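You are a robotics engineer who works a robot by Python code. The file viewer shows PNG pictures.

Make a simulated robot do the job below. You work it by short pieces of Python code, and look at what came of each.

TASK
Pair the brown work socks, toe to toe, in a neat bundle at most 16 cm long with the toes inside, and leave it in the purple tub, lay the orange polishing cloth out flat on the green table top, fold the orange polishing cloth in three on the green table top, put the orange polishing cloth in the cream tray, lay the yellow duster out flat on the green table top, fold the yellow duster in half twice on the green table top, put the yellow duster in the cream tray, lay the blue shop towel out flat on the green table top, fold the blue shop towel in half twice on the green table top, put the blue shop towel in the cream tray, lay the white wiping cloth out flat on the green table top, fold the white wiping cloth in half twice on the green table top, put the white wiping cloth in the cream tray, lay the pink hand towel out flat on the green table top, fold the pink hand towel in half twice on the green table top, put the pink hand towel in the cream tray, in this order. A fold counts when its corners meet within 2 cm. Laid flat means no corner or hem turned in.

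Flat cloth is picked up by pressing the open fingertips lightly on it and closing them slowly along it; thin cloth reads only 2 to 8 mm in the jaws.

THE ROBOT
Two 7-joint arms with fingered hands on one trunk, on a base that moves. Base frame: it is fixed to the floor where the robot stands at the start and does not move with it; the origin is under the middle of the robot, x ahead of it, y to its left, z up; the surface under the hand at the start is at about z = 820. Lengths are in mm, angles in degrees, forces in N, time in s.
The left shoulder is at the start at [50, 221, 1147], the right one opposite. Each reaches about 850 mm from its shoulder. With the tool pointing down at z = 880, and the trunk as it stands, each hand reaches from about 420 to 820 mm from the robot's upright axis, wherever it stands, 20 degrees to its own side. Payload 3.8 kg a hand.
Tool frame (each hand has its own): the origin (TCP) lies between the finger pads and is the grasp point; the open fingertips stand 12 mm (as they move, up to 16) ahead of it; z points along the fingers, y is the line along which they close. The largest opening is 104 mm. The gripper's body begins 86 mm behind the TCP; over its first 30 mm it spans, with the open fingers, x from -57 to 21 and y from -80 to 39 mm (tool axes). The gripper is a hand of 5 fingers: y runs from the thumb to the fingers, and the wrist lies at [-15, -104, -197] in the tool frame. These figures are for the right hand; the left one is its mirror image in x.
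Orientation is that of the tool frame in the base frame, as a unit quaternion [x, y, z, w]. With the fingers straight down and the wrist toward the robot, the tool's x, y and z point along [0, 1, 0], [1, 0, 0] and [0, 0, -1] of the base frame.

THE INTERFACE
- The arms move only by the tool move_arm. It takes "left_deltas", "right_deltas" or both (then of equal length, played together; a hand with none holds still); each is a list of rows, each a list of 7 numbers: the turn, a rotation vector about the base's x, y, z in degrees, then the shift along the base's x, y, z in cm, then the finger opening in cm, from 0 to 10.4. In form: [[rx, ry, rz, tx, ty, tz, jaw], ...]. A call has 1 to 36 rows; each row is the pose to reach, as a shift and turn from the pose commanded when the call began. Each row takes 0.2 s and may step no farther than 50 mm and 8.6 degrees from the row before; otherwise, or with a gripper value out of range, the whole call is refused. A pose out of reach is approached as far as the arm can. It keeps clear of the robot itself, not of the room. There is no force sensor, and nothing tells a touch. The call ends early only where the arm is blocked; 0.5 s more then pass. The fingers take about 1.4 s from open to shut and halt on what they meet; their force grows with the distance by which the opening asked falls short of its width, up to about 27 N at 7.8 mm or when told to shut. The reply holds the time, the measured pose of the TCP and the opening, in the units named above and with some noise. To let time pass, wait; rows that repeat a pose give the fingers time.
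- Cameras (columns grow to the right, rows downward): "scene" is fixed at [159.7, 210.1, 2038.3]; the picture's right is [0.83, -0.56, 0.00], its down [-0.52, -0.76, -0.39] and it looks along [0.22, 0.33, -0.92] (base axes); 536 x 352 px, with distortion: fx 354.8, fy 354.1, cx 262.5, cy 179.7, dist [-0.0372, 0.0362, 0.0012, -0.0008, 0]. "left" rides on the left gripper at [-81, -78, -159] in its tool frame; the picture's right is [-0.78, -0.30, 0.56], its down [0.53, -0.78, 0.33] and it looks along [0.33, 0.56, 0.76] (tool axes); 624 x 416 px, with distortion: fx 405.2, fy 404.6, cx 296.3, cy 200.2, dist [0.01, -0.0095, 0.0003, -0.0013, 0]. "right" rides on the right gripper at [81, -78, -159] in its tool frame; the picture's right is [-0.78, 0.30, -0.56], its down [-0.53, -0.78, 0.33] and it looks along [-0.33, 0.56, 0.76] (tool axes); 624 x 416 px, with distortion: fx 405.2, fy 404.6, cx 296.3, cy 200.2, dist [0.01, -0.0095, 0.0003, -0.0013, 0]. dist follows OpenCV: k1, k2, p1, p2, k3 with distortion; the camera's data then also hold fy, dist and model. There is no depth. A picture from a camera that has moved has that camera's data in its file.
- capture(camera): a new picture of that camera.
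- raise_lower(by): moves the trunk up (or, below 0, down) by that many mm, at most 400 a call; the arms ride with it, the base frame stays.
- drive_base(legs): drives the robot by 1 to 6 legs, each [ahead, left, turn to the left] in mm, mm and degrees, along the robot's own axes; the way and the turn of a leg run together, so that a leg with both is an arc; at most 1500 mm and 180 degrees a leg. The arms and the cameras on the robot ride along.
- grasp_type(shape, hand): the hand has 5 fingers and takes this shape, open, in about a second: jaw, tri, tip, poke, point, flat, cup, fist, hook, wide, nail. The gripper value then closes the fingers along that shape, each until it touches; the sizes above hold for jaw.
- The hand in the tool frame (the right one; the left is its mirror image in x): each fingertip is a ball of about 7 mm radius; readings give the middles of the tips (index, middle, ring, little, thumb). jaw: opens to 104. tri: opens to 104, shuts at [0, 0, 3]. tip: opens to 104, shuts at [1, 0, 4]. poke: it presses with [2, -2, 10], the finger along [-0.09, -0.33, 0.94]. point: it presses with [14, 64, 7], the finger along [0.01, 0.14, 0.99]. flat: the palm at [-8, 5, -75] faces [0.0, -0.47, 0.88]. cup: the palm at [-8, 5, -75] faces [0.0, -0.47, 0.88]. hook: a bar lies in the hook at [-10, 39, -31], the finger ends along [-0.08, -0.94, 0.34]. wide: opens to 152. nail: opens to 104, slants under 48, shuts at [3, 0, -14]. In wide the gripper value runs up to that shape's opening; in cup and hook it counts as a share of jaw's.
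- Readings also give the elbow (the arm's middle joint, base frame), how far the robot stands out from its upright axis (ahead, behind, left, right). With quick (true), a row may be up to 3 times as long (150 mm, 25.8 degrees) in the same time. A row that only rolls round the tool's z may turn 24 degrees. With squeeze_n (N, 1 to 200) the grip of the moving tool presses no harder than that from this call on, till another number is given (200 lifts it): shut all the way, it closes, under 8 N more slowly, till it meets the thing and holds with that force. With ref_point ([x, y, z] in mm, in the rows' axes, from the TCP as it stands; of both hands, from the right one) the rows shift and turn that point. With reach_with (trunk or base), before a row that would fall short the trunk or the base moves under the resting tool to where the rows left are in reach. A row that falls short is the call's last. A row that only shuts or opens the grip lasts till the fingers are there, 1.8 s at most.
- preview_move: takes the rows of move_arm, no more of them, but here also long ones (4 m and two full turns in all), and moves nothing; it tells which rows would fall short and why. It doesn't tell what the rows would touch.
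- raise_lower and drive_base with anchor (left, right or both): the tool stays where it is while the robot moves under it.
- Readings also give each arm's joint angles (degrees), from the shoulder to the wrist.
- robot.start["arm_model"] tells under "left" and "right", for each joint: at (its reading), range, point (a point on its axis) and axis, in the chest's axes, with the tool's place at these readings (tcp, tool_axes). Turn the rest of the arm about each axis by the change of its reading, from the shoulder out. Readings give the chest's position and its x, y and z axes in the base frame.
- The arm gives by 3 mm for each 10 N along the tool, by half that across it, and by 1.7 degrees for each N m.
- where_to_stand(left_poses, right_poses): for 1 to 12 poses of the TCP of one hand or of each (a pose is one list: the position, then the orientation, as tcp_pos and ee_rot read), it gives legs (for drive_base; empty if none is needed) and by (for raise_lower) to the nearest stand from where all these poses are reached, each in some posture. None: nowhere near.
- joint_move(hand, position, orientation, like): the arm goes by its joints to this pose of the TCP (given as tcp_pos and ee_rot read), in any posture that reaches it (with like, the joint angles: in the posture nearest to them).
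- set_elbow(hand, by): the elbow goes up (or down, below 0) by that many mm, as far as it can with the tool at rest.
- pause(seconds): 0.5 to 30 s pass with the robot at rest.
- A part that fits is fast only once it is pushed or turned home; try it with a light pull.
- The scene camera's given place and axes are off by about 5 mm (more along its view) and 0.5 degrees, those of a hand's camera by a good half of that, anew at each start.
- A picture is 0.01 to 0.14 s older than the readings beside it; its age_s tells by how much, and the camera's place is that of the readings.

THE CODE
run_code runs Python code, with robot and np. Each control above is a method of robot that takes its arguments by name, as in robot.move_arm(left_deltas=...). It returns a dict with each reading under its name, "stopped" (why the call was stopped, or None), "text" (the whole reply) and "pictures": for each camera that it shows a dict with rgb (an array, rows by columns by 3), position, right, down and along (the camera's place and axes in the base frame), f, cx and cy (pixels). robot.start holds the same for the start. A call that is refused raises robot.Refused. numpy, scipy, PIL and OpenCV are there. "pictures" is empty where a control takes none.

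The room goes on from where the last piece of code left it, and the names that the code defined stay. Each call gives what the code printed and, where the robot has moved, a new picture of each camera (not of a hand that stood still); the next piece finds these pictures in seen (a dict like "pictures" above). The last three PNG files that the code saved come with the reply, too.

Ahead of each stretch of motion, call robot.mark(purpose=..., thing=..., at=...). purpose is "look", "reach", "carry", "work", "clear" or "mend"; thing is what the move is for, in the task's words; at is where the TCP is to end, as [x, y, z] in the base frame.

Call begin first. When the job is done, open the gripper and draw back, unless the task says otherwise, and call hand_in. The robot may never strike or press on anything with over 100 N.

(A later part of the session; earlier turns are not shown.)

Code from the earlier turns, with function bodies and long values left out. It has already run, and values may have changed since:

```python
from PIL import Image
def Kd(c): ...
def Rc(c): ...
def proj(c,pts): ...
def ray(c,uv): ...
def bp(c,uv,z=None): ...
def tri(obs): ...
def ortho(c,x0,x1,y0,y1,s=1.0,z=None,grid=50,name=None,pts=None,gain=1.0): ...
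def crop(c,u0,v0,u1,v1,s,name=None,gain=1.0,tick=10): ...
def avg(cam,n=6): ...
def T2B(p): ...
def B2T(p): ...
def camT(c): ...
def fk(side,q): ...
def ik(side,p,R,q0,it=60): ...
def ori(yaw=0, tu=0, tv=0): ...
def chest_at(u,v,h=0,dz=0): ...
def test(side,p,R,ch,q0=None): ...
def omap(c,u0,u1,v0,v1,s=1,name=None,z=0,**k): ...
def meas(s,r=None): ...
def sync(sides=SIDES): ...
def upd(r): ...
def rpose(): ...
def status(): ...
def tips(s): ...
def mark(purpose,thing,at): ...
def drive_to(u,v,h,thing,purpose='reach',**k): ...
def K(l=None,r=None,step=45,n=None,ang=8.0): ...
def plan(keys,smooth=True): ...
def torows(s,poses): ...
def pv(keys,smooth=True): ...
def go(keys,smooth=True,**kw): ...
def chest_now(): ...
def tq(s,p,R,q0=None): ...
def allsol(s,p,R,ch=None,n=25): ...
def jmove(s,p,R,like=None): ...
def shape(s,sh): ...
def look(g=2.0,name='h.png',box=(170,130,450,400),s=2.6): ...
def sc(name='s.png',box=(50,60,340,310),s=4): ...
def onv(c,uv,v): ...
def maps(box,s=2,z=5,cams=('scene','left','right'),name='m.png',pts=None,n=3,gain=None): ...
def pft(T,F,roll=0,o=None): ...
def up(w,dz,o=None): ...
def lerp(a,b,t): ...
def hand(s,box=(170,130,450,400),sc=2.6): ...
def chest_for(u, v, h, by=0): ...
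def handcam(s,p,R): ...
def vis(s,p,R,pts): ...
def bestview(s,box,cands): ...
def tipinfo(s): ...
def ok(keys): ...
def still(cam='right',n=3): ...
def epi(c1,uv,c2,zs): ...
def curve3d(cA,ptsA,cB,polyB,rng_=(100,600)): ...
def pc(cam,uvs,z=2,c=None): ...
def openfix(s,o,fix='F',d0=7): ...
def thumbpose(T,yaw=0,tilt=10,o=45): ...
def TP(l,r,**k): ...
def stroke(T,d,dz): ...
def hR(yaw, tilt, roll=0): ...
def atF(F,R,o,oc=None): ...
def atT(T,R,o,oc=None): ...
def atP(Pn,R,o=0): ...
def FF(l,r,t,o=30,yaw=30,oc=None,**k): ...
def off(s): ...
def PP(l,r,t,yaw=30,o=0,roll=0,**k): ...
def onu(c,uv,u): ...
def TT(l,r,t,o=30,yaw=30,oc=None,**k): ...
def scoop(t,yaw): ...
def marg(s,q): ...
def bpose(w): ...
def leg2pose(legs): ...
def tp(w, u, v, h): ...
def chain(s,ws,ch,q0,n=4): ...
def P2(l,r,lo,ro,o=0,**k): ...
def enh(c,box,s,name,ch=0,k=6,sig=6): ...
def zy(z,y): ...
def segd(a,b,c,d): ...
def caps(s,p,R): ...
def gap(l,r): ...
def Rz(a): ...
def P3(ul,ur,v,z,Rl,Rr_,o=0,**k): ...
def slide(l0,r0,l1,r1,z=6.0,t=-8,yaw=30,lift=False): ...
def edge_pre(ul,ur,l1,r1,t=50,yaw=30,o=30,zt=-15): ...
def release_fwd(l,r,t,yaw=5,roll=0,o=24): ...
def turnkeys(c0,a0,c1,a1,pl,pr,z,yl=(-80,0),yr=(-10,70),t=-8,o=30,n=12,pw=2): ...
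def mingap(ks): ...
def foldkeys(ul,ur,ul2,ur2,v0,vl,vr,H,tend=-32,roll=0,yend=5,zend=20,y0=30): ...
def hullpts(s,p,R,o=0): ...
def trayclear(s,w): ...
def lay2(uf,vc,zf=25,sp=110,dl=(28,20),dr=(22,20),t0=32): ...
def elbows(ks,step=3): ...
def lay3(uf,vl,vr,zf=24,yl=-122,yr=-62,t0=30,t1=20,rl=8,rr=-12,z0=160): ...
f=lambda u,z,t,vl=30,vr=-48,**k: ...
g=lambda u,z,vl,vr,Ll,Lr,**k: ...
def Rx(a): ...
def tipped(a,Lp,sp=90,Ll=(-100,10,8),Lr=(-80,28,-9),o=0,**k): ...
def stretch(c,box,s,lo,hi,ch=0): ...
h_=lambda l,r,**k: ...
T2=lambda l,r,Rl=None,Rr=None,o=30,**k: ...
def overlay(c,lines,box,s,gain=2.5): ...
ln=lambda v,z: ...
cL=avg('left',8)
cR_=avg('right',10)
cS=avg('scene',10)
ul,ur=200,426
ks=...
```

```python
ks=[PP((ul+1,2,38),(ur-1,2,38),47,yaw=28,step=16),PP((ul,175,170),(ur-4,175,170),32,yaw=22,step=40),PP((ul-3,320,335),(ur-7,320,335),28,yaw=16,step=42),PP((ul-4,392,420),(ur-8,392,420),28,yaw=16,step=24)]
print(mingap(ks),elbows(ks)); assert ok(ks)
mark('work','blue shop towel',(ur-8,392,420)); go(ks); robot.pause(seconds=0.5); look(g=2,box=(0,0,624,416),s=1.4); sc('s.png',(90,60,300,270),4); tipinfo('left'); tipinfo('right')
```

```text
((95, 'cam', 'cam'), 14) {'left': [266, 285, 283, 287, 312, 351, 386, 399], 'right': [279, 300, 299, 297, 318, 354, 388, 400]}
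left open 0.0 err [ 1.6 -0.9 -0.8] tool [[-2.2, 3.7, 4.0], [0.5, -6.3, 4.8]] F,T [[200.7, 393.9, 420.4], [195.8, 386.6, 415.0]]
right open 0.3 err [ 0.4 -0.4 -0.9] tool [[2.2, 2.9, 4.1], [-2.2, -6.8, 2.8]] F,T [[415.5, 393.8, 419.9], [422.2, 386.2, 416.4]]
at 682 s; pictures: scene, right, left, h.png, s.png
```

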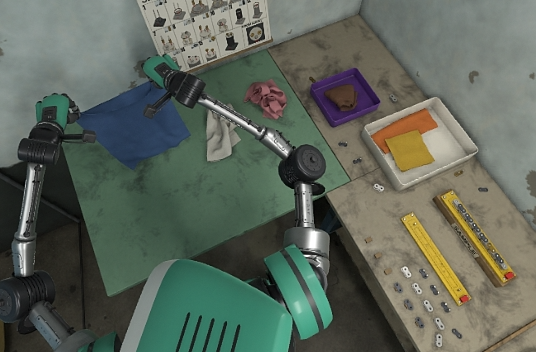

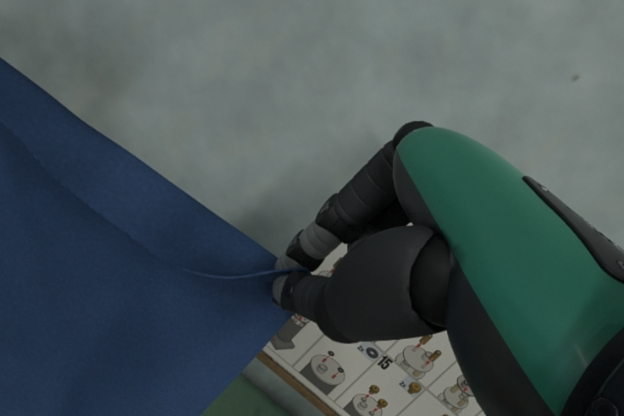

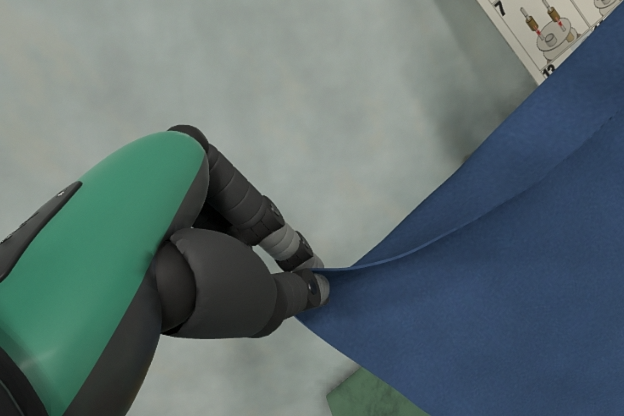

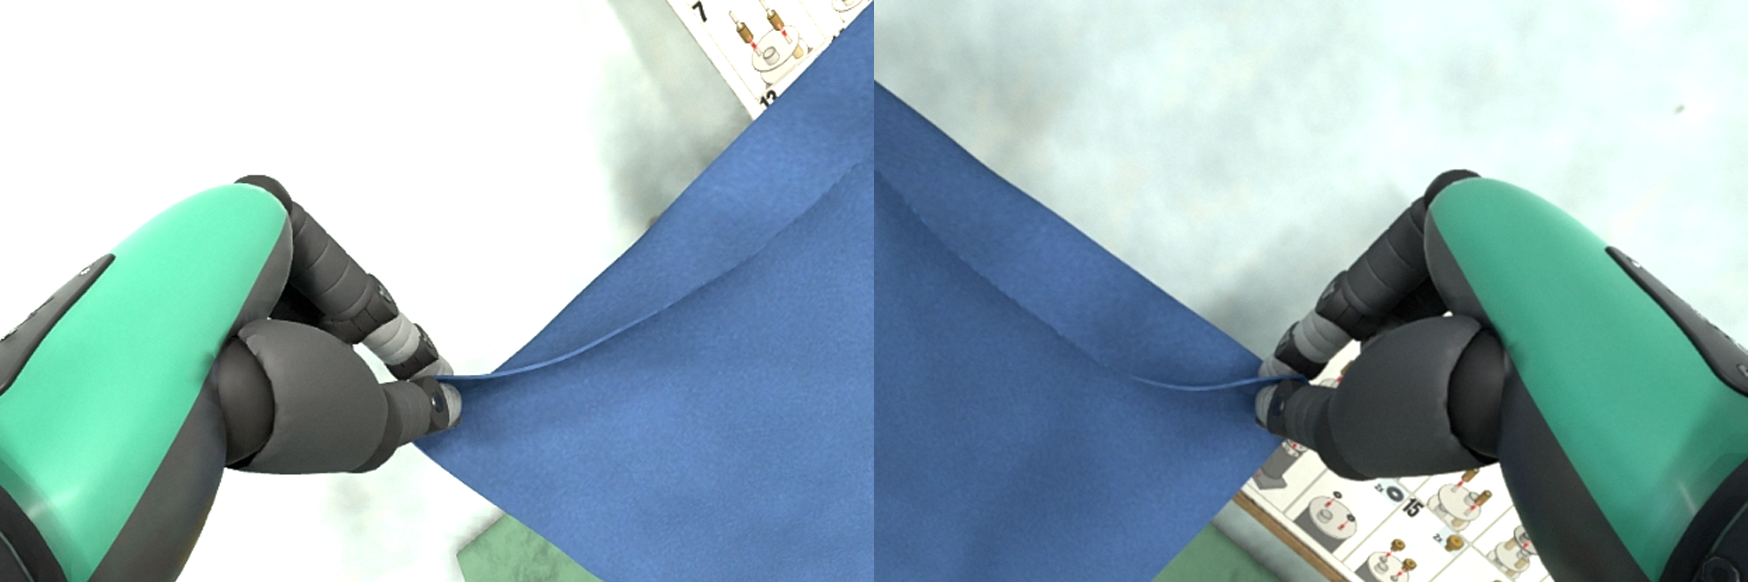

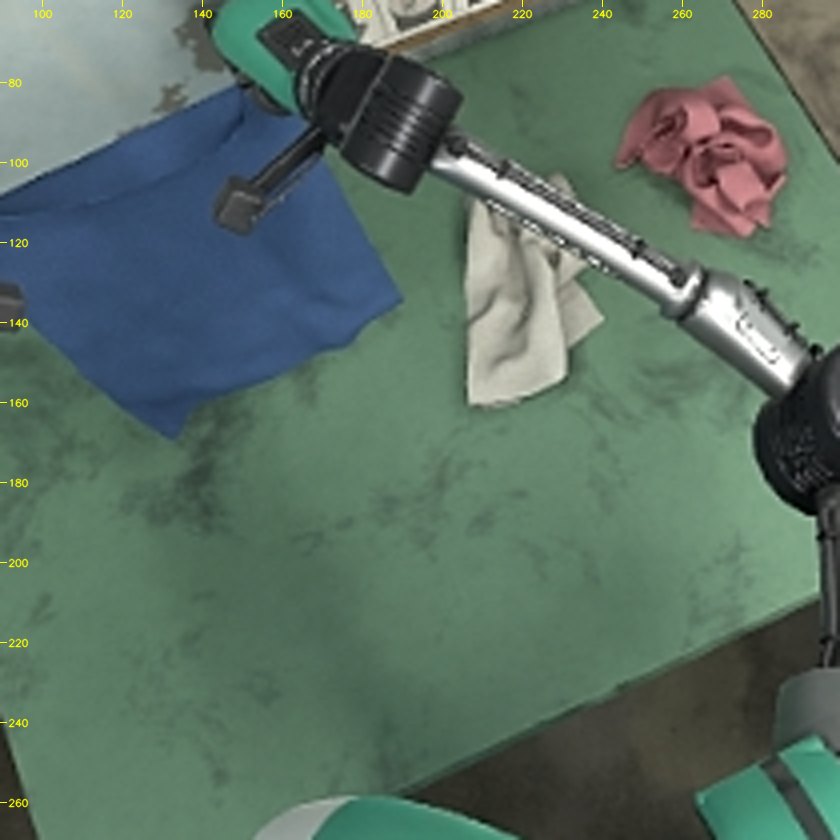

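```python
ul,ur=194,421
ks=[PP((ul,398,352),(ur,398,352),32,yaw=24,step=24),PP((ul,262,225),(ur,262,225),34,yaw=30,step=34),PP((ul,168,137),(ur,168,137),38,yaw=33,step=32),PP((ul,80,66),(ur,80,66),44,yaw=34,step=26),PP((ul,40,42),(ur,40,42),48,yaw=34,step=16)]
print(mingap(ks),elbows(ks)); assert ok(ks)
mark('work','blue shop towel',(ur,24,23)); go(ks); look(g=2,box=(0,0,624,416),s=1.4); cS=avg('scene',6); omap(cS,140,480,-30,460,1.8,'m.png',z=2,gain=1.8); tipinfo('left'); tipinfo('right')
```

```text
((116, 'cam', 'cam'), 0) {'left': [377, 339, 305, 286, 267, 239, 212, 206, 207], 'right': [390, 350, 316, 298, 278, 247, 215, 206, 207]}
left open 0.0 err [ 0.   0.1 -2.1] tool [[-1.7, 3.1, 4.0], [1.0, -6.5, 3.5]] F,T [[196.9, 41.2, 41.8], [190.8, 37.1, 35.0]]
right open 0.3 err [ 1.8  0.3 -1.7] tool [[1.4, 2.6, 4.3], [-2.2, -6.8, 2.8]] F,T [[420.4, 41.5, 41.7], [427.4, 37.3, 35.7]]
at 687 s; pictures: scene, right, left, h.png, m.png
```

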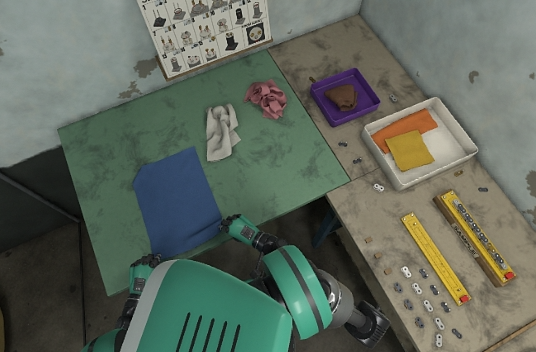

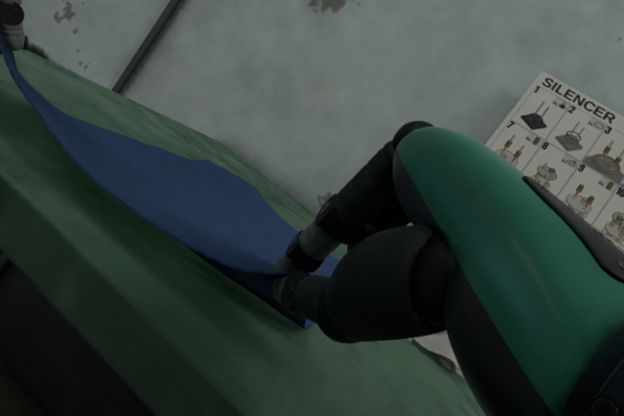

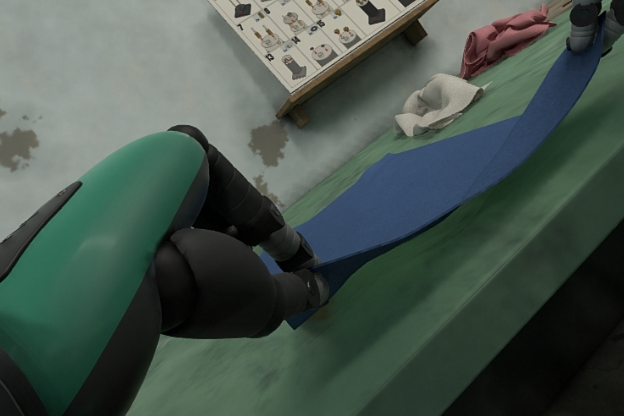

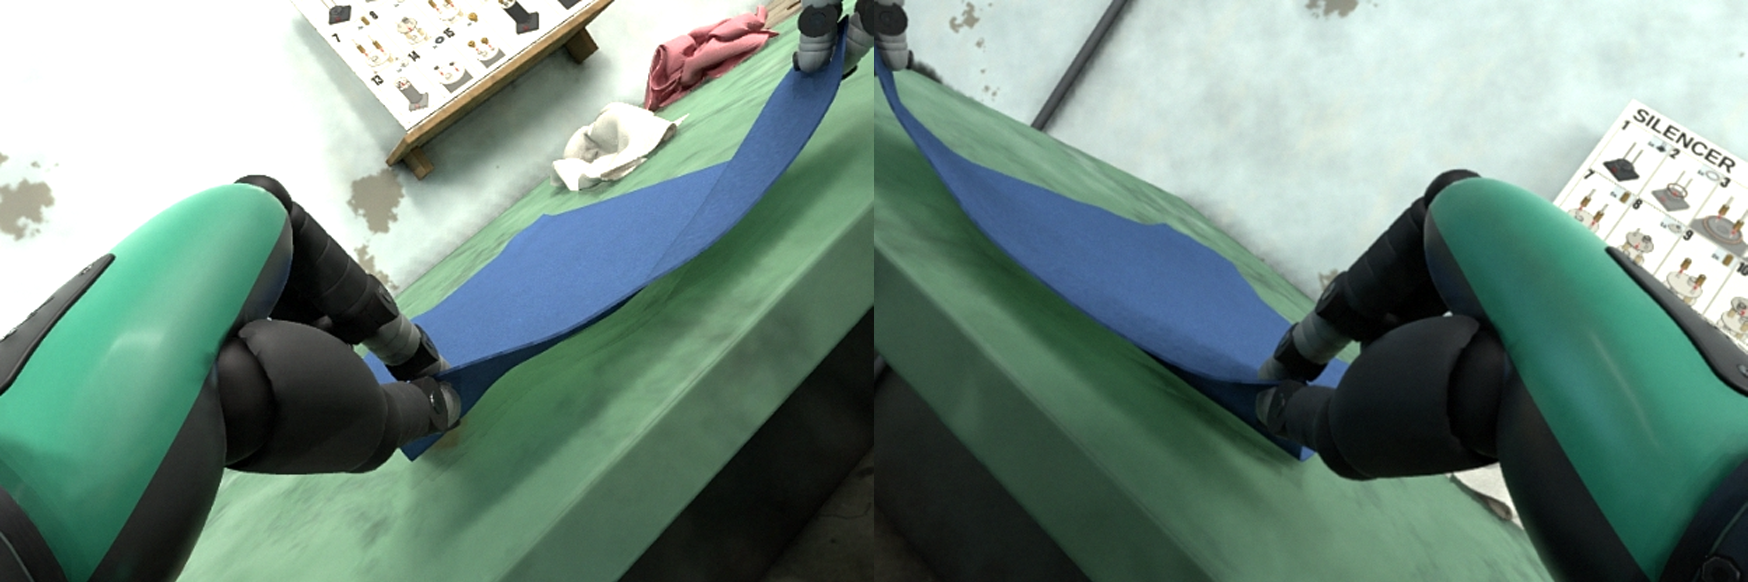

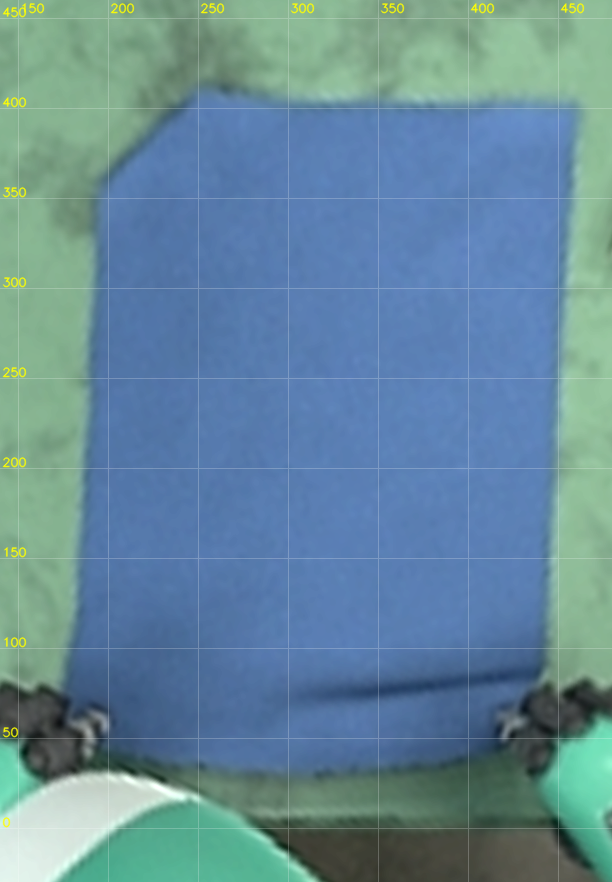

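```python
ks=[PP((ul,190,175),(ur,190,175),34,yaw=30,step=40),PP((ul,370,345),(ur,370,345),32,yaw=26,step=44),PP((ul,478,404),(ur,478,404),32,yaw=24,step=24)]
ks2=[PP((ul,455,376),(ur,455,376),32,yaw=24,step=12),PP((ul,398,355),(ur,398,355),32,yaw=25,step=15),PP((ul,335,320),(ur,335,320),33,yaw=27,step=20)]
print(mingap(ks),elbows(ks)); assert ok(ks+ks2)
mark('mend','blue shop towel',(ur,335,320)); go(ks+[PP((ul,478,402),(ur,478,402),32,yaw=24,n=2)]); cH=avg('scene',3); go(ks2)
cS=avg('scene',5); Image.fromarray(np.hstack([crop(cH,90,80,210,190,7,gain=1.7,tick=10),crop(cS,90,80,210,190,7,gain=1.7,tick=10)])).save('s.png')
```

```text
((155, 'cam', 'cam'), 17) {'left': [208, 252, 289, 318, 351, 385, 406], 'right': [208, 268, 304, 331, 360, 390, 408]}
at 697 s; pictures: scene, right, left, s.png
```

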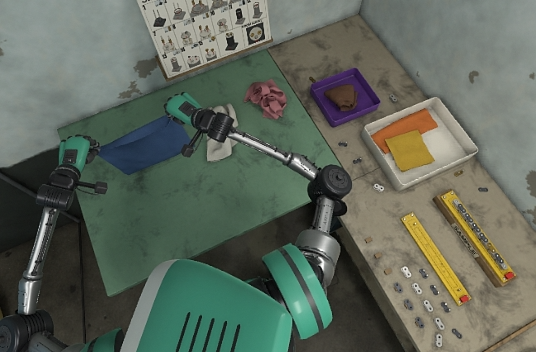

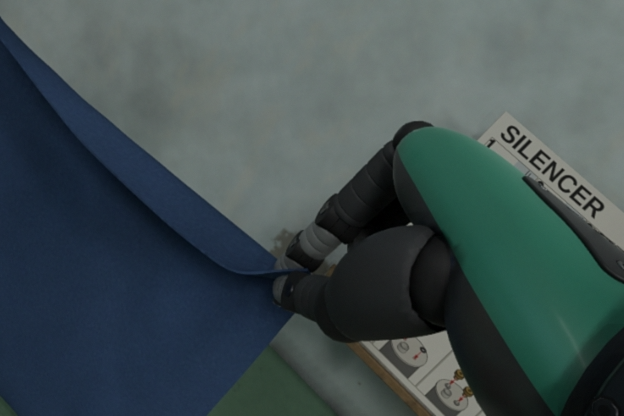

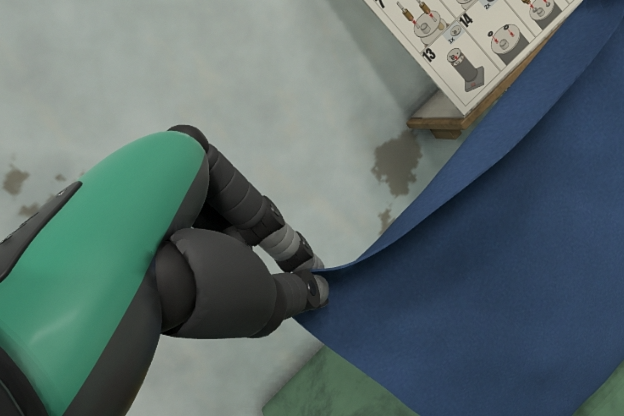

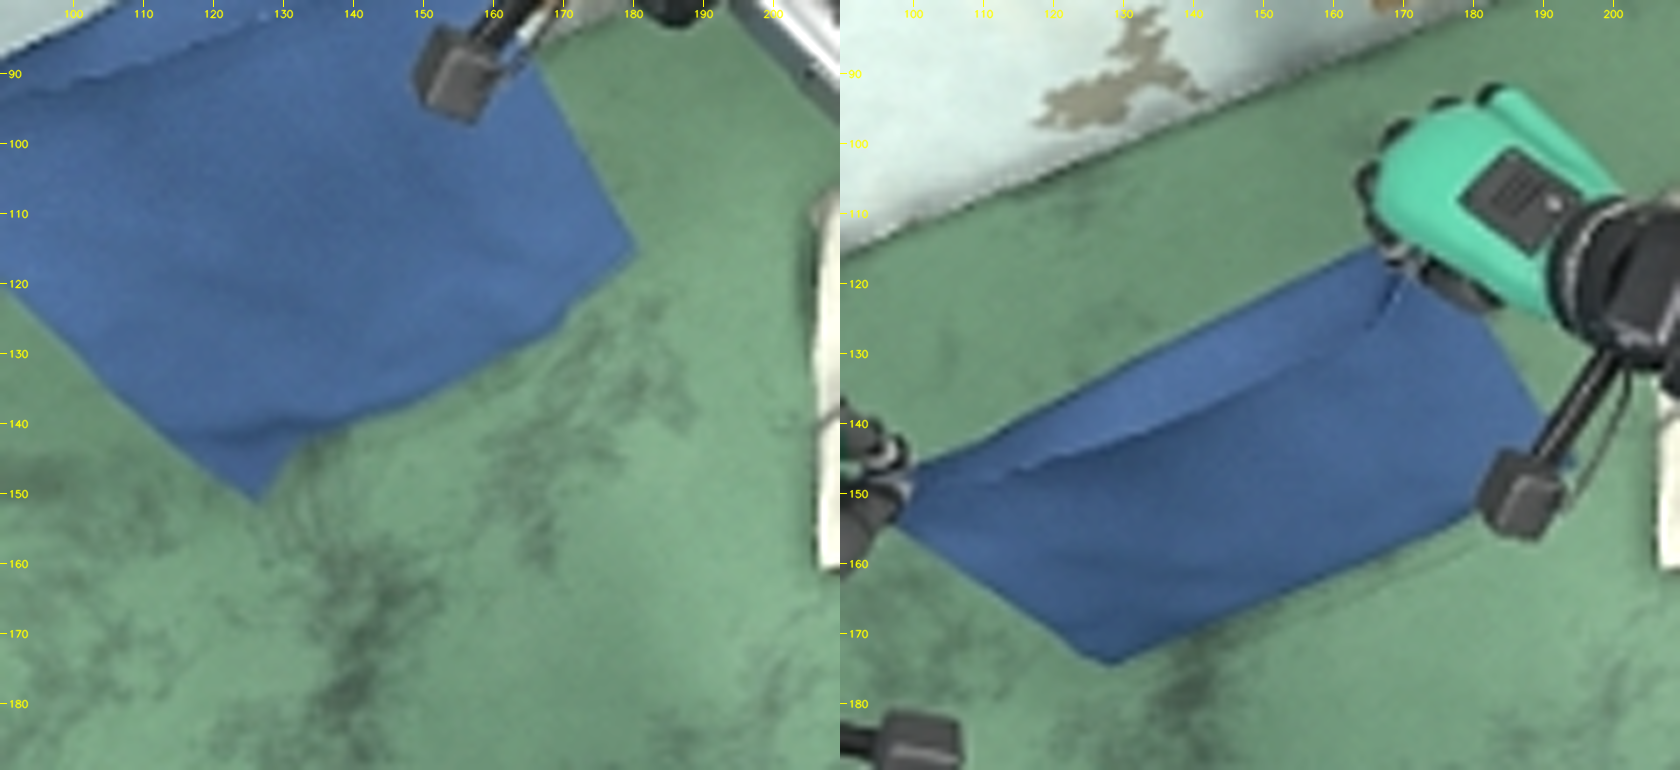

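```python
ks=[PP((ul,250,232),(ur,250,232),35,yaw=30,step=30),PP((ul,160,140),(ur,160,140),38,yaw=33,step=32),PP((ul,78,66),(ur,78,66),44,yaw=34,step=26),PP((ul,38,40),(ur,38,40),47,yaw=34,step=16)]
assert ok(ks)
mark('work','blue shop towel',(ur,24,23)); go(ks); look(g=2,box=(0,0,624,416),s=1.4); cS=avg('scene',6); omap(cS,140,480,-30,460,1.8,'m.png',z=2,gain=1.8)
```

```text
at 701 s; pictures: scene, right, left, h.png, m.png
```

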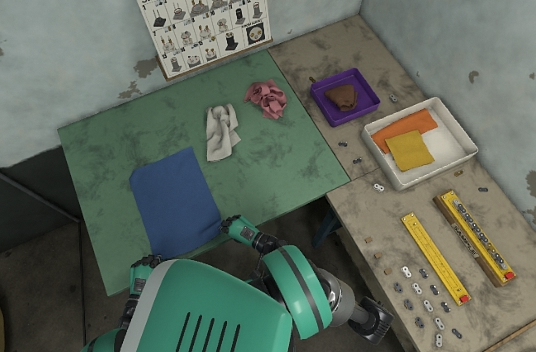

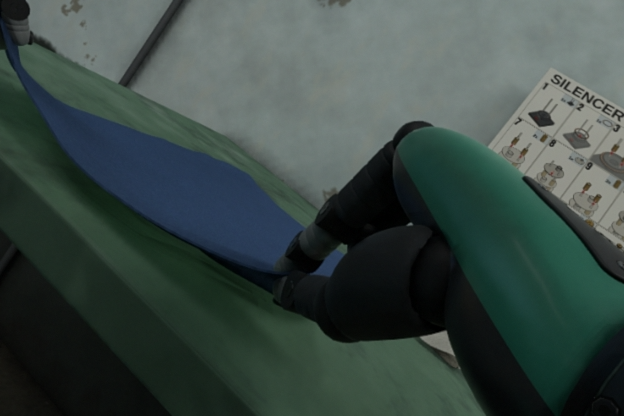

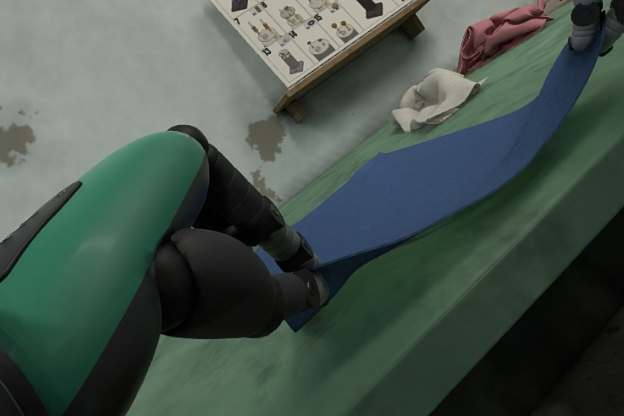

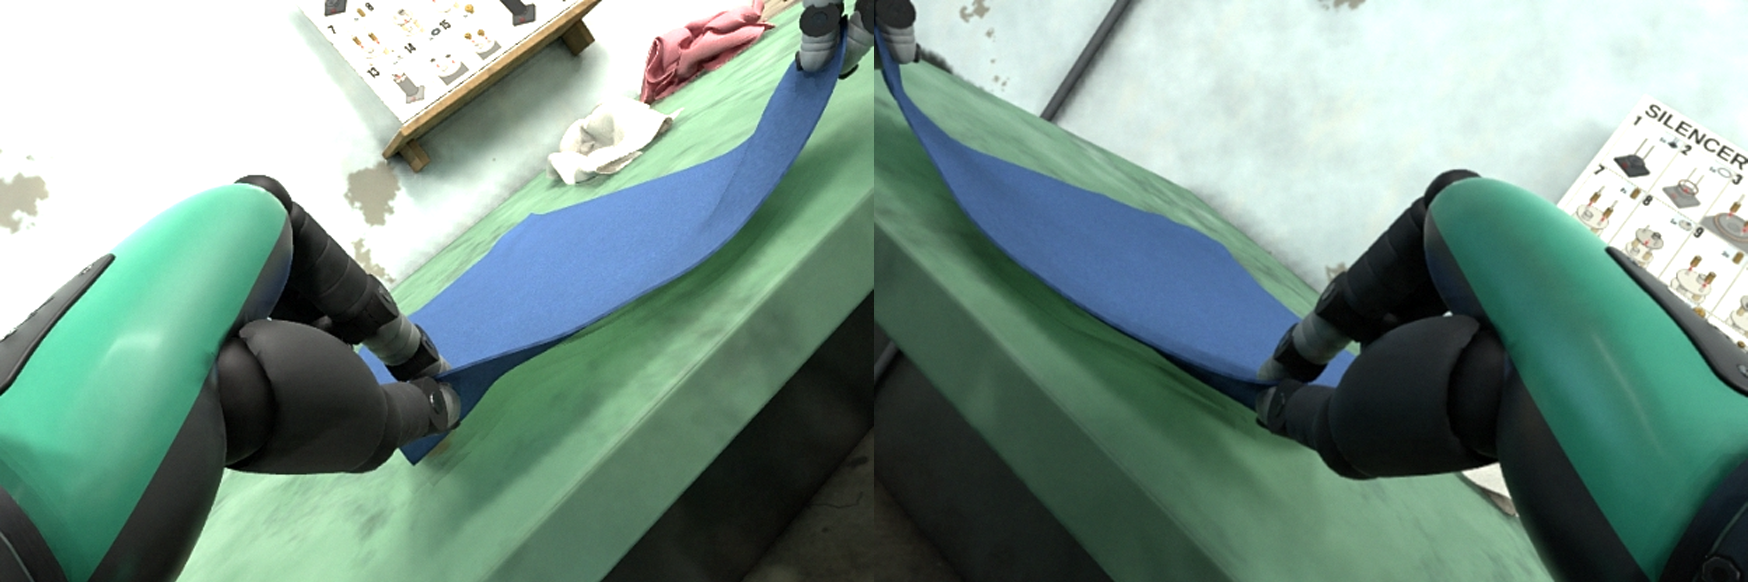

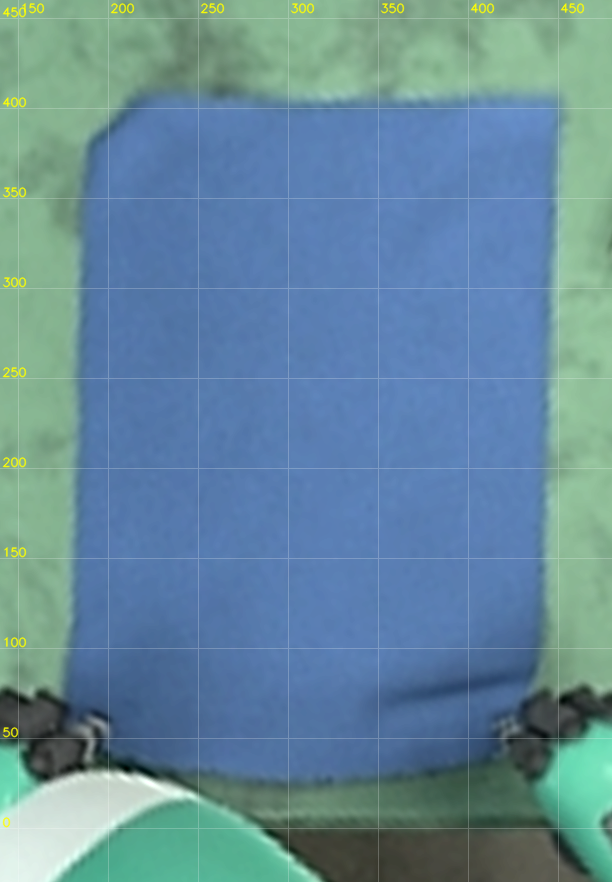

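```python
ks=[PP((ul,27,21),(ur,27,21),46,yaw=32,step=9)]
w=ks[0]
Tl=w['left'][0]+w['left'][1]@[0,-8,3]; Tr=w['right'][0]+w['right'][1]@[0,-8,3]; print(Tl.round(),Tr.round())
ks+=[TT((Tl[0],Tl[1]-1,11),(Tr[0],Tr[1]-1,11),45,o=22,yaw=32,n=3),TT((Tl[0]-6,-14,10.5),(Tr[0]+6,-14,10.5),43,o=28,yaw=32,step=11),TT((Tl[0]-6,-24,30),(Tr[0]+6,-24,30),36,o=30,yaw=30,n=2),TT((200,0,90),(390,-10,90),20,o=30,yaw=28,step=30)]
assert ok(ks)
mark('clear','blue shop towel',(390,-10,90)); go(ks); look(g=2,box=(0,0,624,416),s=1.4); cS=avg('scene',6); omap(cS,-40,480,-30,460,1.8,'m.png',z=2,gain=1.8)
```

```text
[191.  22.  16.] [424.  22.  16.]
['left hand would fall short: row 14, 15 (row 14: joint 4 at its end (1 is at the shoulder); short by 11.0 mm and 3.0 degrees; the last pose is in reach with the trunk move', 'right hand would fall short: row 14, 15 (row 14: joint 4 at its end (1 is at the shoulder); short by 13.0 mm and 3.0 degrees; the last pose is in reach with the trunk mov']
Traceback (most recent call last):
  File "code254", line 5, in <module>
    assert ok(ks)
           ~~^^^^
AssertionError
at 701 s; pictures: scene
```

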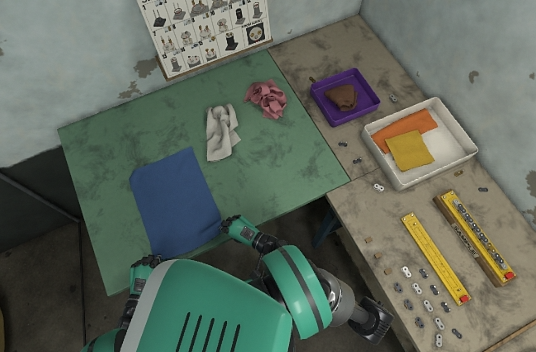

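```python
Ra,Rb=hR(-18,20),hR(42,14)
ks=ks[:4]+[K(l=atT((215,120,85),hR(-24,24),30),r=atT((350,30,70),hR(36,18),30),step=36),K(l=atT((243,350,45),Ra,30),r=atT((232,66,40),Rb,30),step=40)]
kk=[K(l=atT((245,362,8),Ra,30),r=atT((226,70,8),Rb,30)),K(l=atT((8,362,8),hR(-8,20),30),r=atT((14,70,8),hR(62,16),30))]
print(mingap(ks+kk),elbows(ks+kk)); assert ok(ks+kk)
mark('clear','blue shop towel',(420,-24,30)); go(ks[:4]); mark('mend','blue shop towel',(226,70,8)); go(ks[4:]); look(g=2,box=(0,0,624,416),s=1.4); cS=avg('scene',6); omap(cS,-40,480,-30,460,1.8,'m.png',z=2,gain=1.8)
```

```text
((17, 'cam', 'palm'), 19) {'left': [209, 208, 210, 230, 238, 195, 178, 203, 217, 217, 223, 249, 247], 'right': [206, 206, 208, 228, 251, 218, 175, 157, 153, 158, 171, 207, 211]}
at 707 s; pictures: scene, right, left, h.png, m.png
```

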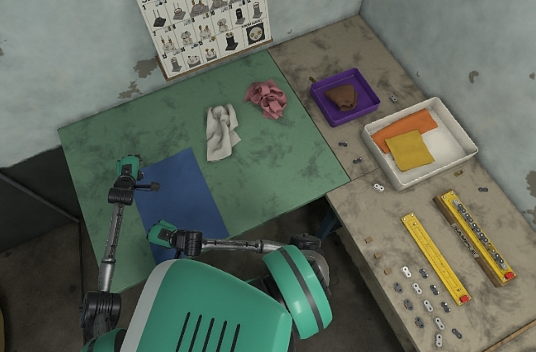

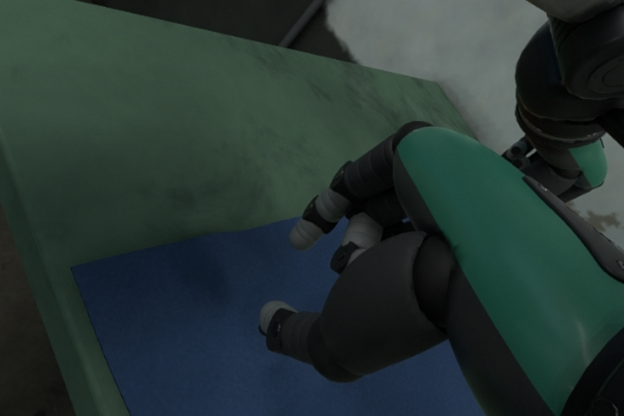

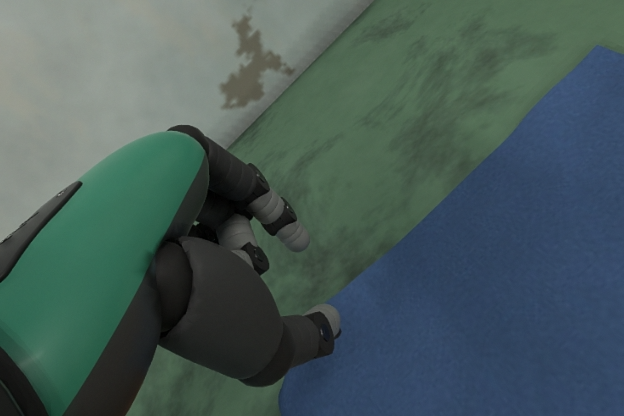

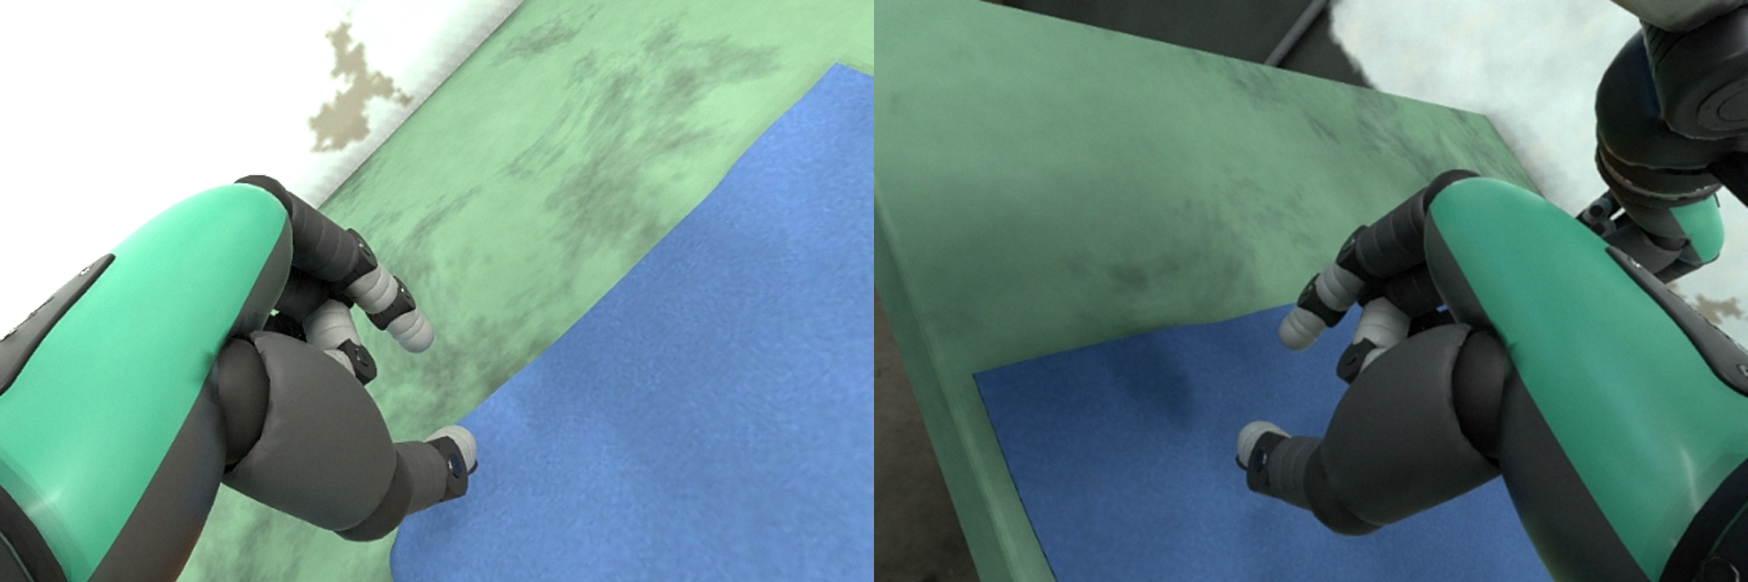

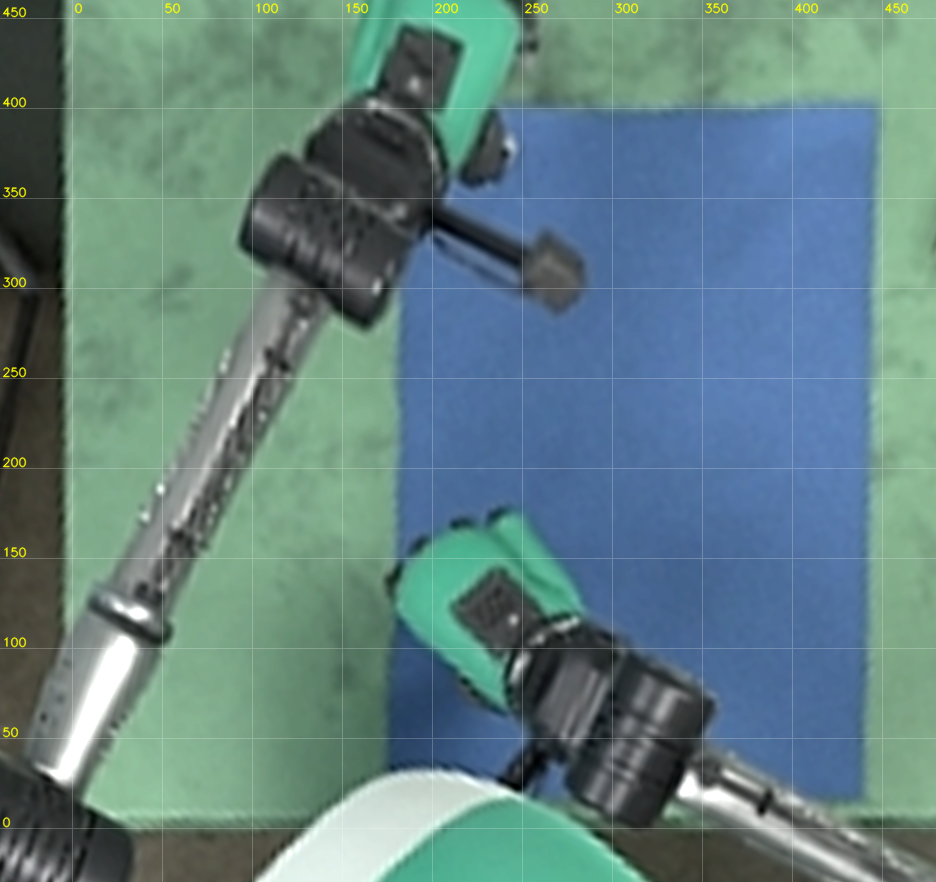

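```python
zp=8.0
T3=lambda l,r,a,b,**k:K(l=atT(l,hR(*a),30),r=atT(r,hR(*b),30),**k)
ks=[T3((243,360,17),(222,70,17),(-18,20),(42,14),step=14),T3((243,360,zp),(222,70,zp),(-18,20),(42,14),step=4.6),T3((243,360,zp),(222,70,zp),(-18,20),(42,14),n=1),
    T3((50,360,zp),(45,70,zp),(-11,20),(56,15),step=26),T3((7,360,zp),(14,70,zp),(-9,20),(60,16),step=12),T3((7,360,zp),(14,70,zp),(-9,20),(60,16),n=1)]
print(mingap(ks),elbows(ks)); assert ok(ks)
mark('mend','blue shop towel',(14,70,zp)); go(ks); tipinfo('left'); tipinfo('right'); look(g=2,box=(0,0,624,416),s=1.4); cS=avg('scene',6); omap(cS,-120,400,-30,460,1.8,'m.png',z=2,gain=1.8)
```

```text
((75, 'wrist', 'palm'), 11) {'left': [210, 216, 218, 223, 238, 247, 248, 247], 'right': [152, 151, 153, 158, 184, 203, 210, 210]}
left open 32.0 err [2.9 0.2 1.8] tool [[-0.5, 22.8, 3.7], [-0.3, -23.2, 3.2]] F,T [[17.0, 401.9, 24.4], [10.0, 359.2, 9.0]]
right open 27.9 err [ 0.8 -1.4  2.8] tool [[0.0, 21.7, 5.2], [0.8, -23.1, 4.4]] F,T [[-22.0, 90.0, 20.7], [14.9, 67.5, 9.1]]
at 711 s; pictures: scene, right, left, h.png, m.png
```

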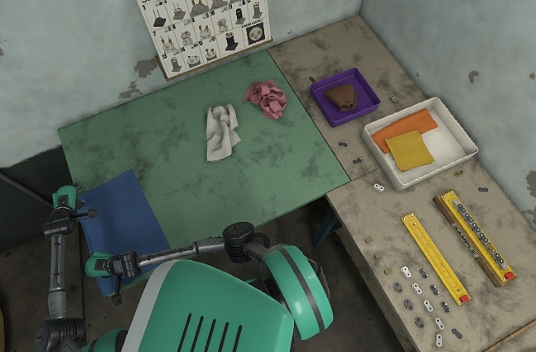

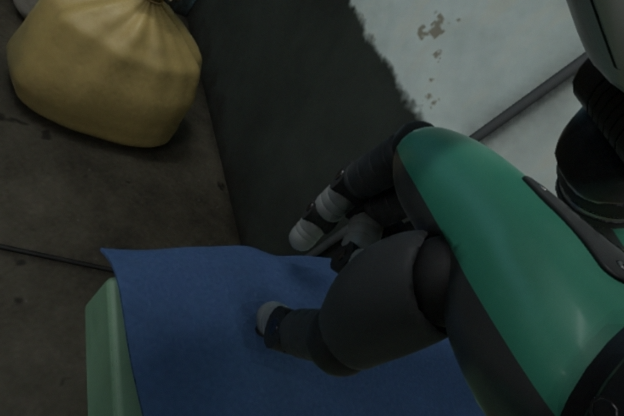

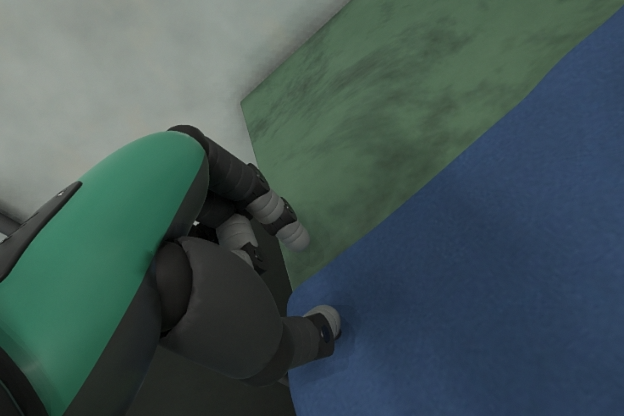

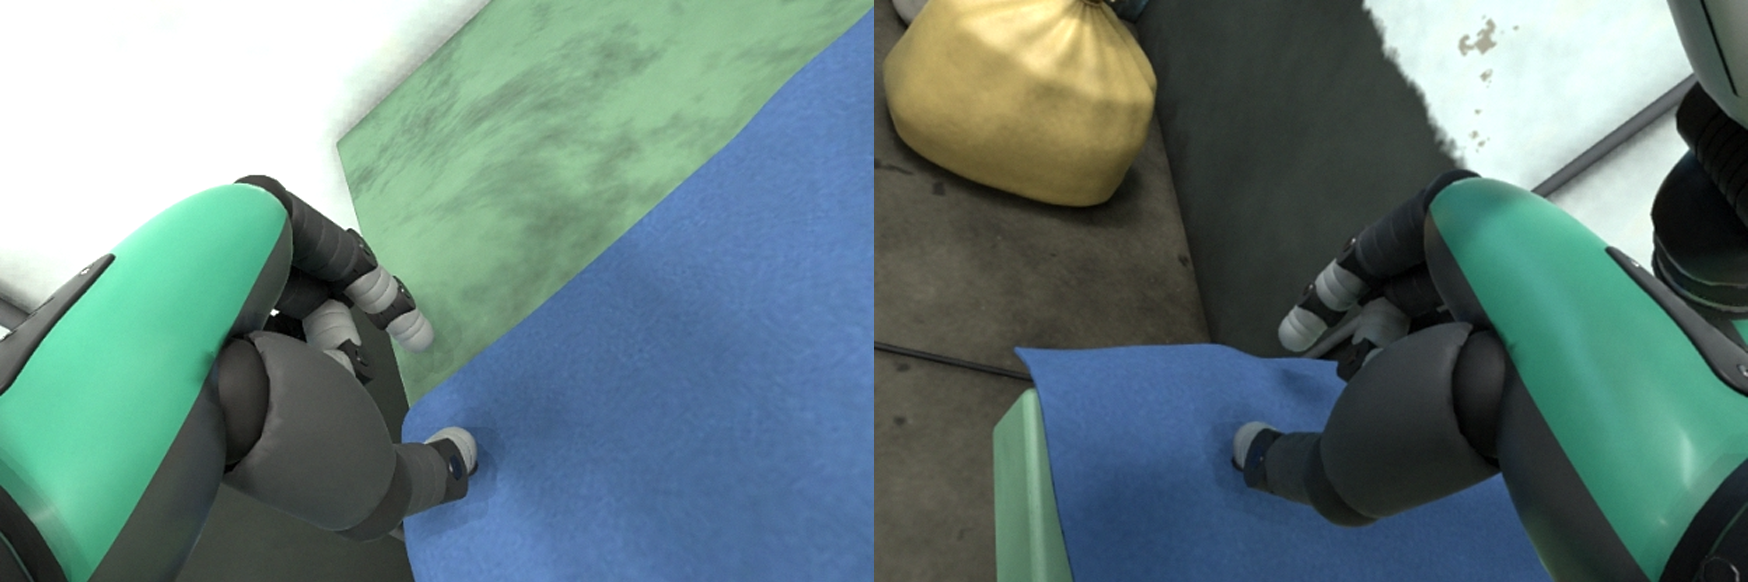

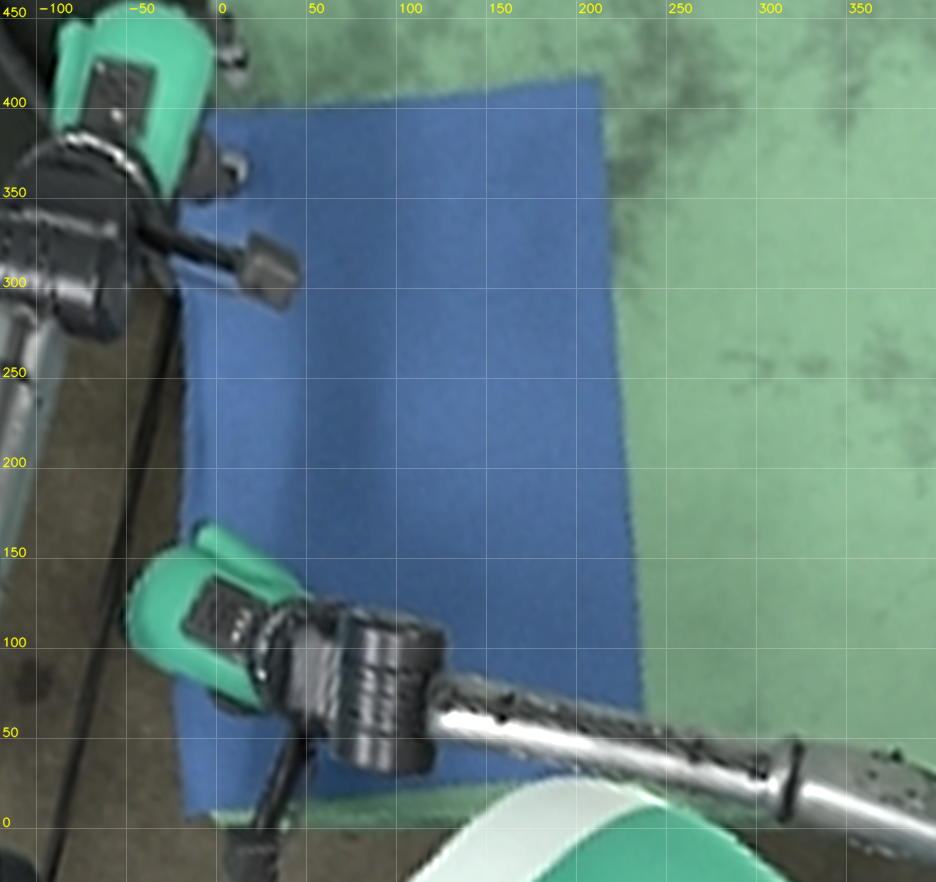

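```python
ks=[T3((14,362,28),(22,70,28),(-10,20),(58,16),step=12),T3((110,370,45),(125,72,45),(-14,20),(50,15),step=40),T3((196,375,18),(215,75,18),(-18,20),(42,14),step=32),T3((196,375,zp),(215,75,zp),(-18,20),(42,14),step=5.1),T3((196,375,zp),(215,75,zp),(-18,20),(42,14),n=1),
    T3((262,372,zp),(275,72,zp),(-21,20),(38,14),step=13),T3((416,360,zp),(416,59,zp),(-30,22),(30,12),step=26),T3((416,360,zp),(416,59,zp),(-30,22),(30,12),n=1)]
print(mingap(ks),elbows(ks)); assert ok(ks)
mark('mend','blue shop towel',(416,59,zp)); go(ks); tipinfo('left'); tipinfo('right'); cS=avg('scene',8); omap(cS,100,500,-30,460,1.8,'m.png',z=2,gain=1.8)
```

```text
((74, 'cam', 'palm'), 24) {'left': [234, 230, 224, 226, 229, 231, 238, 256, 281, 281], 'right': [212, 197, 184, 173, 168, 168, 177, 210, 236, 236]}
left open 31.2 err [0.6 0.7 3.3] tool [[-0.5, 22.8, 3.7], [-1.1, -24.0, 3.0]] F,T [[437.9, 396.7, 27.3], [416.6, 358.6, 10.4]]
right open 29.9 err [-1.5  0.1  2.2] tool [[0.0, 21.7, 5.2], [0.1, -23.1, 2.6]] F,T [[392.8, 96.5, 17.1], [415.0, 58.1, 10.2]]
at 717 s; pictures: scene, right, left, m.png
```

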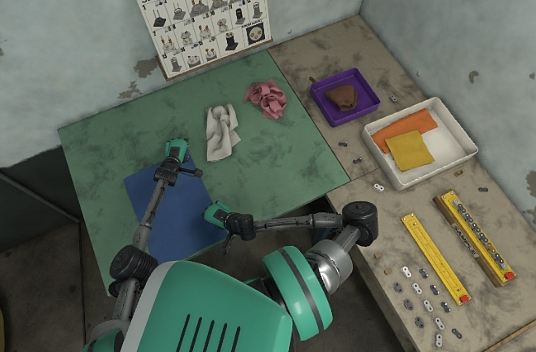

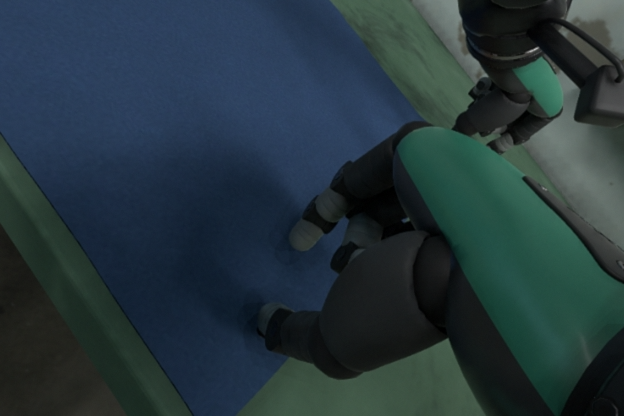

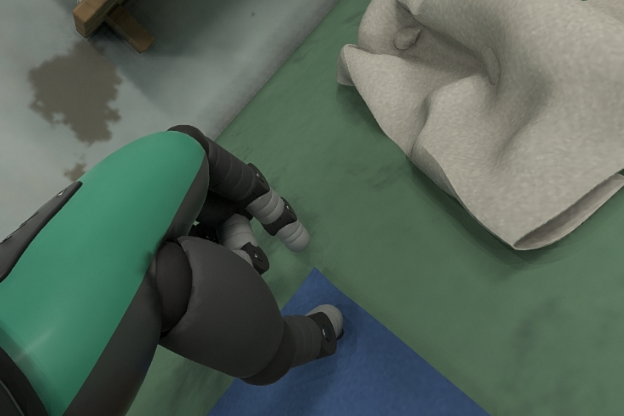

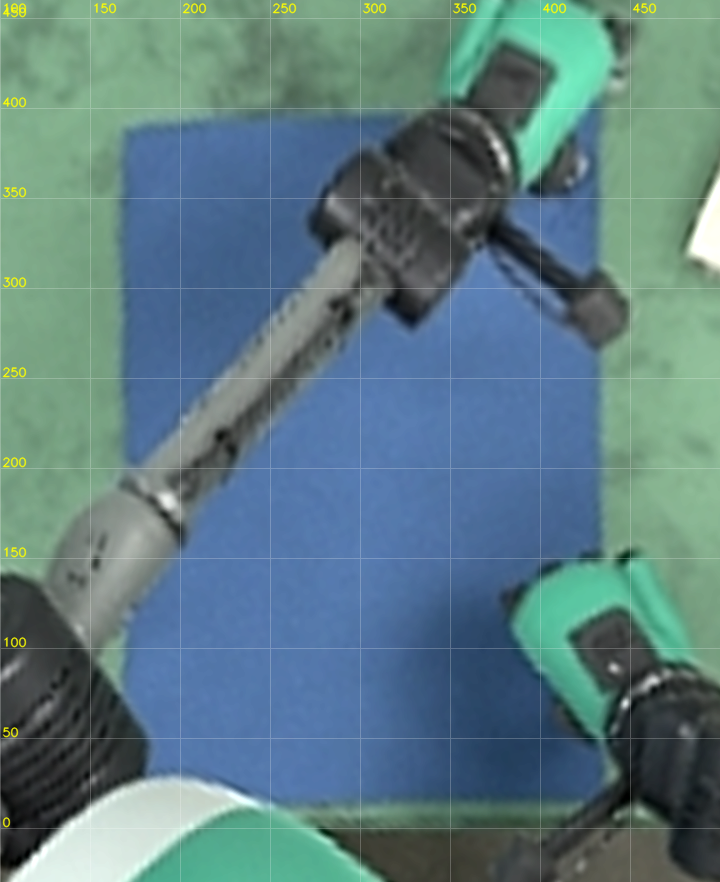

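```python
ks=[T3((414,358,30),(417,59,28),(-30,22),(30,12),step=12),T3((300,210,70),(425,45,50),(-30,14),(30,6),step=42),FF((190,36,45),(416,36,45),-8,step=36)]
print(mingap(ks),elbows(ks)); assert ok(ks)
mark('reach','blue shop towel',(416,36,45)); go(ks); robot.pause(seconds=1.0)
cs=maps((140,460,-30,420),s=1.9,z=1.5,n=5,gain={'left':2.2,'right':2.4,'scene':1.8})
```

```text
((55, 'cam', 'palm'), 4) {'left': [278, 263, 246, 261, 286, 295], 'right': [273, 279, 282, 282, 284, 284]}
at 722 s; pictures: scene, right, left, m.png
```

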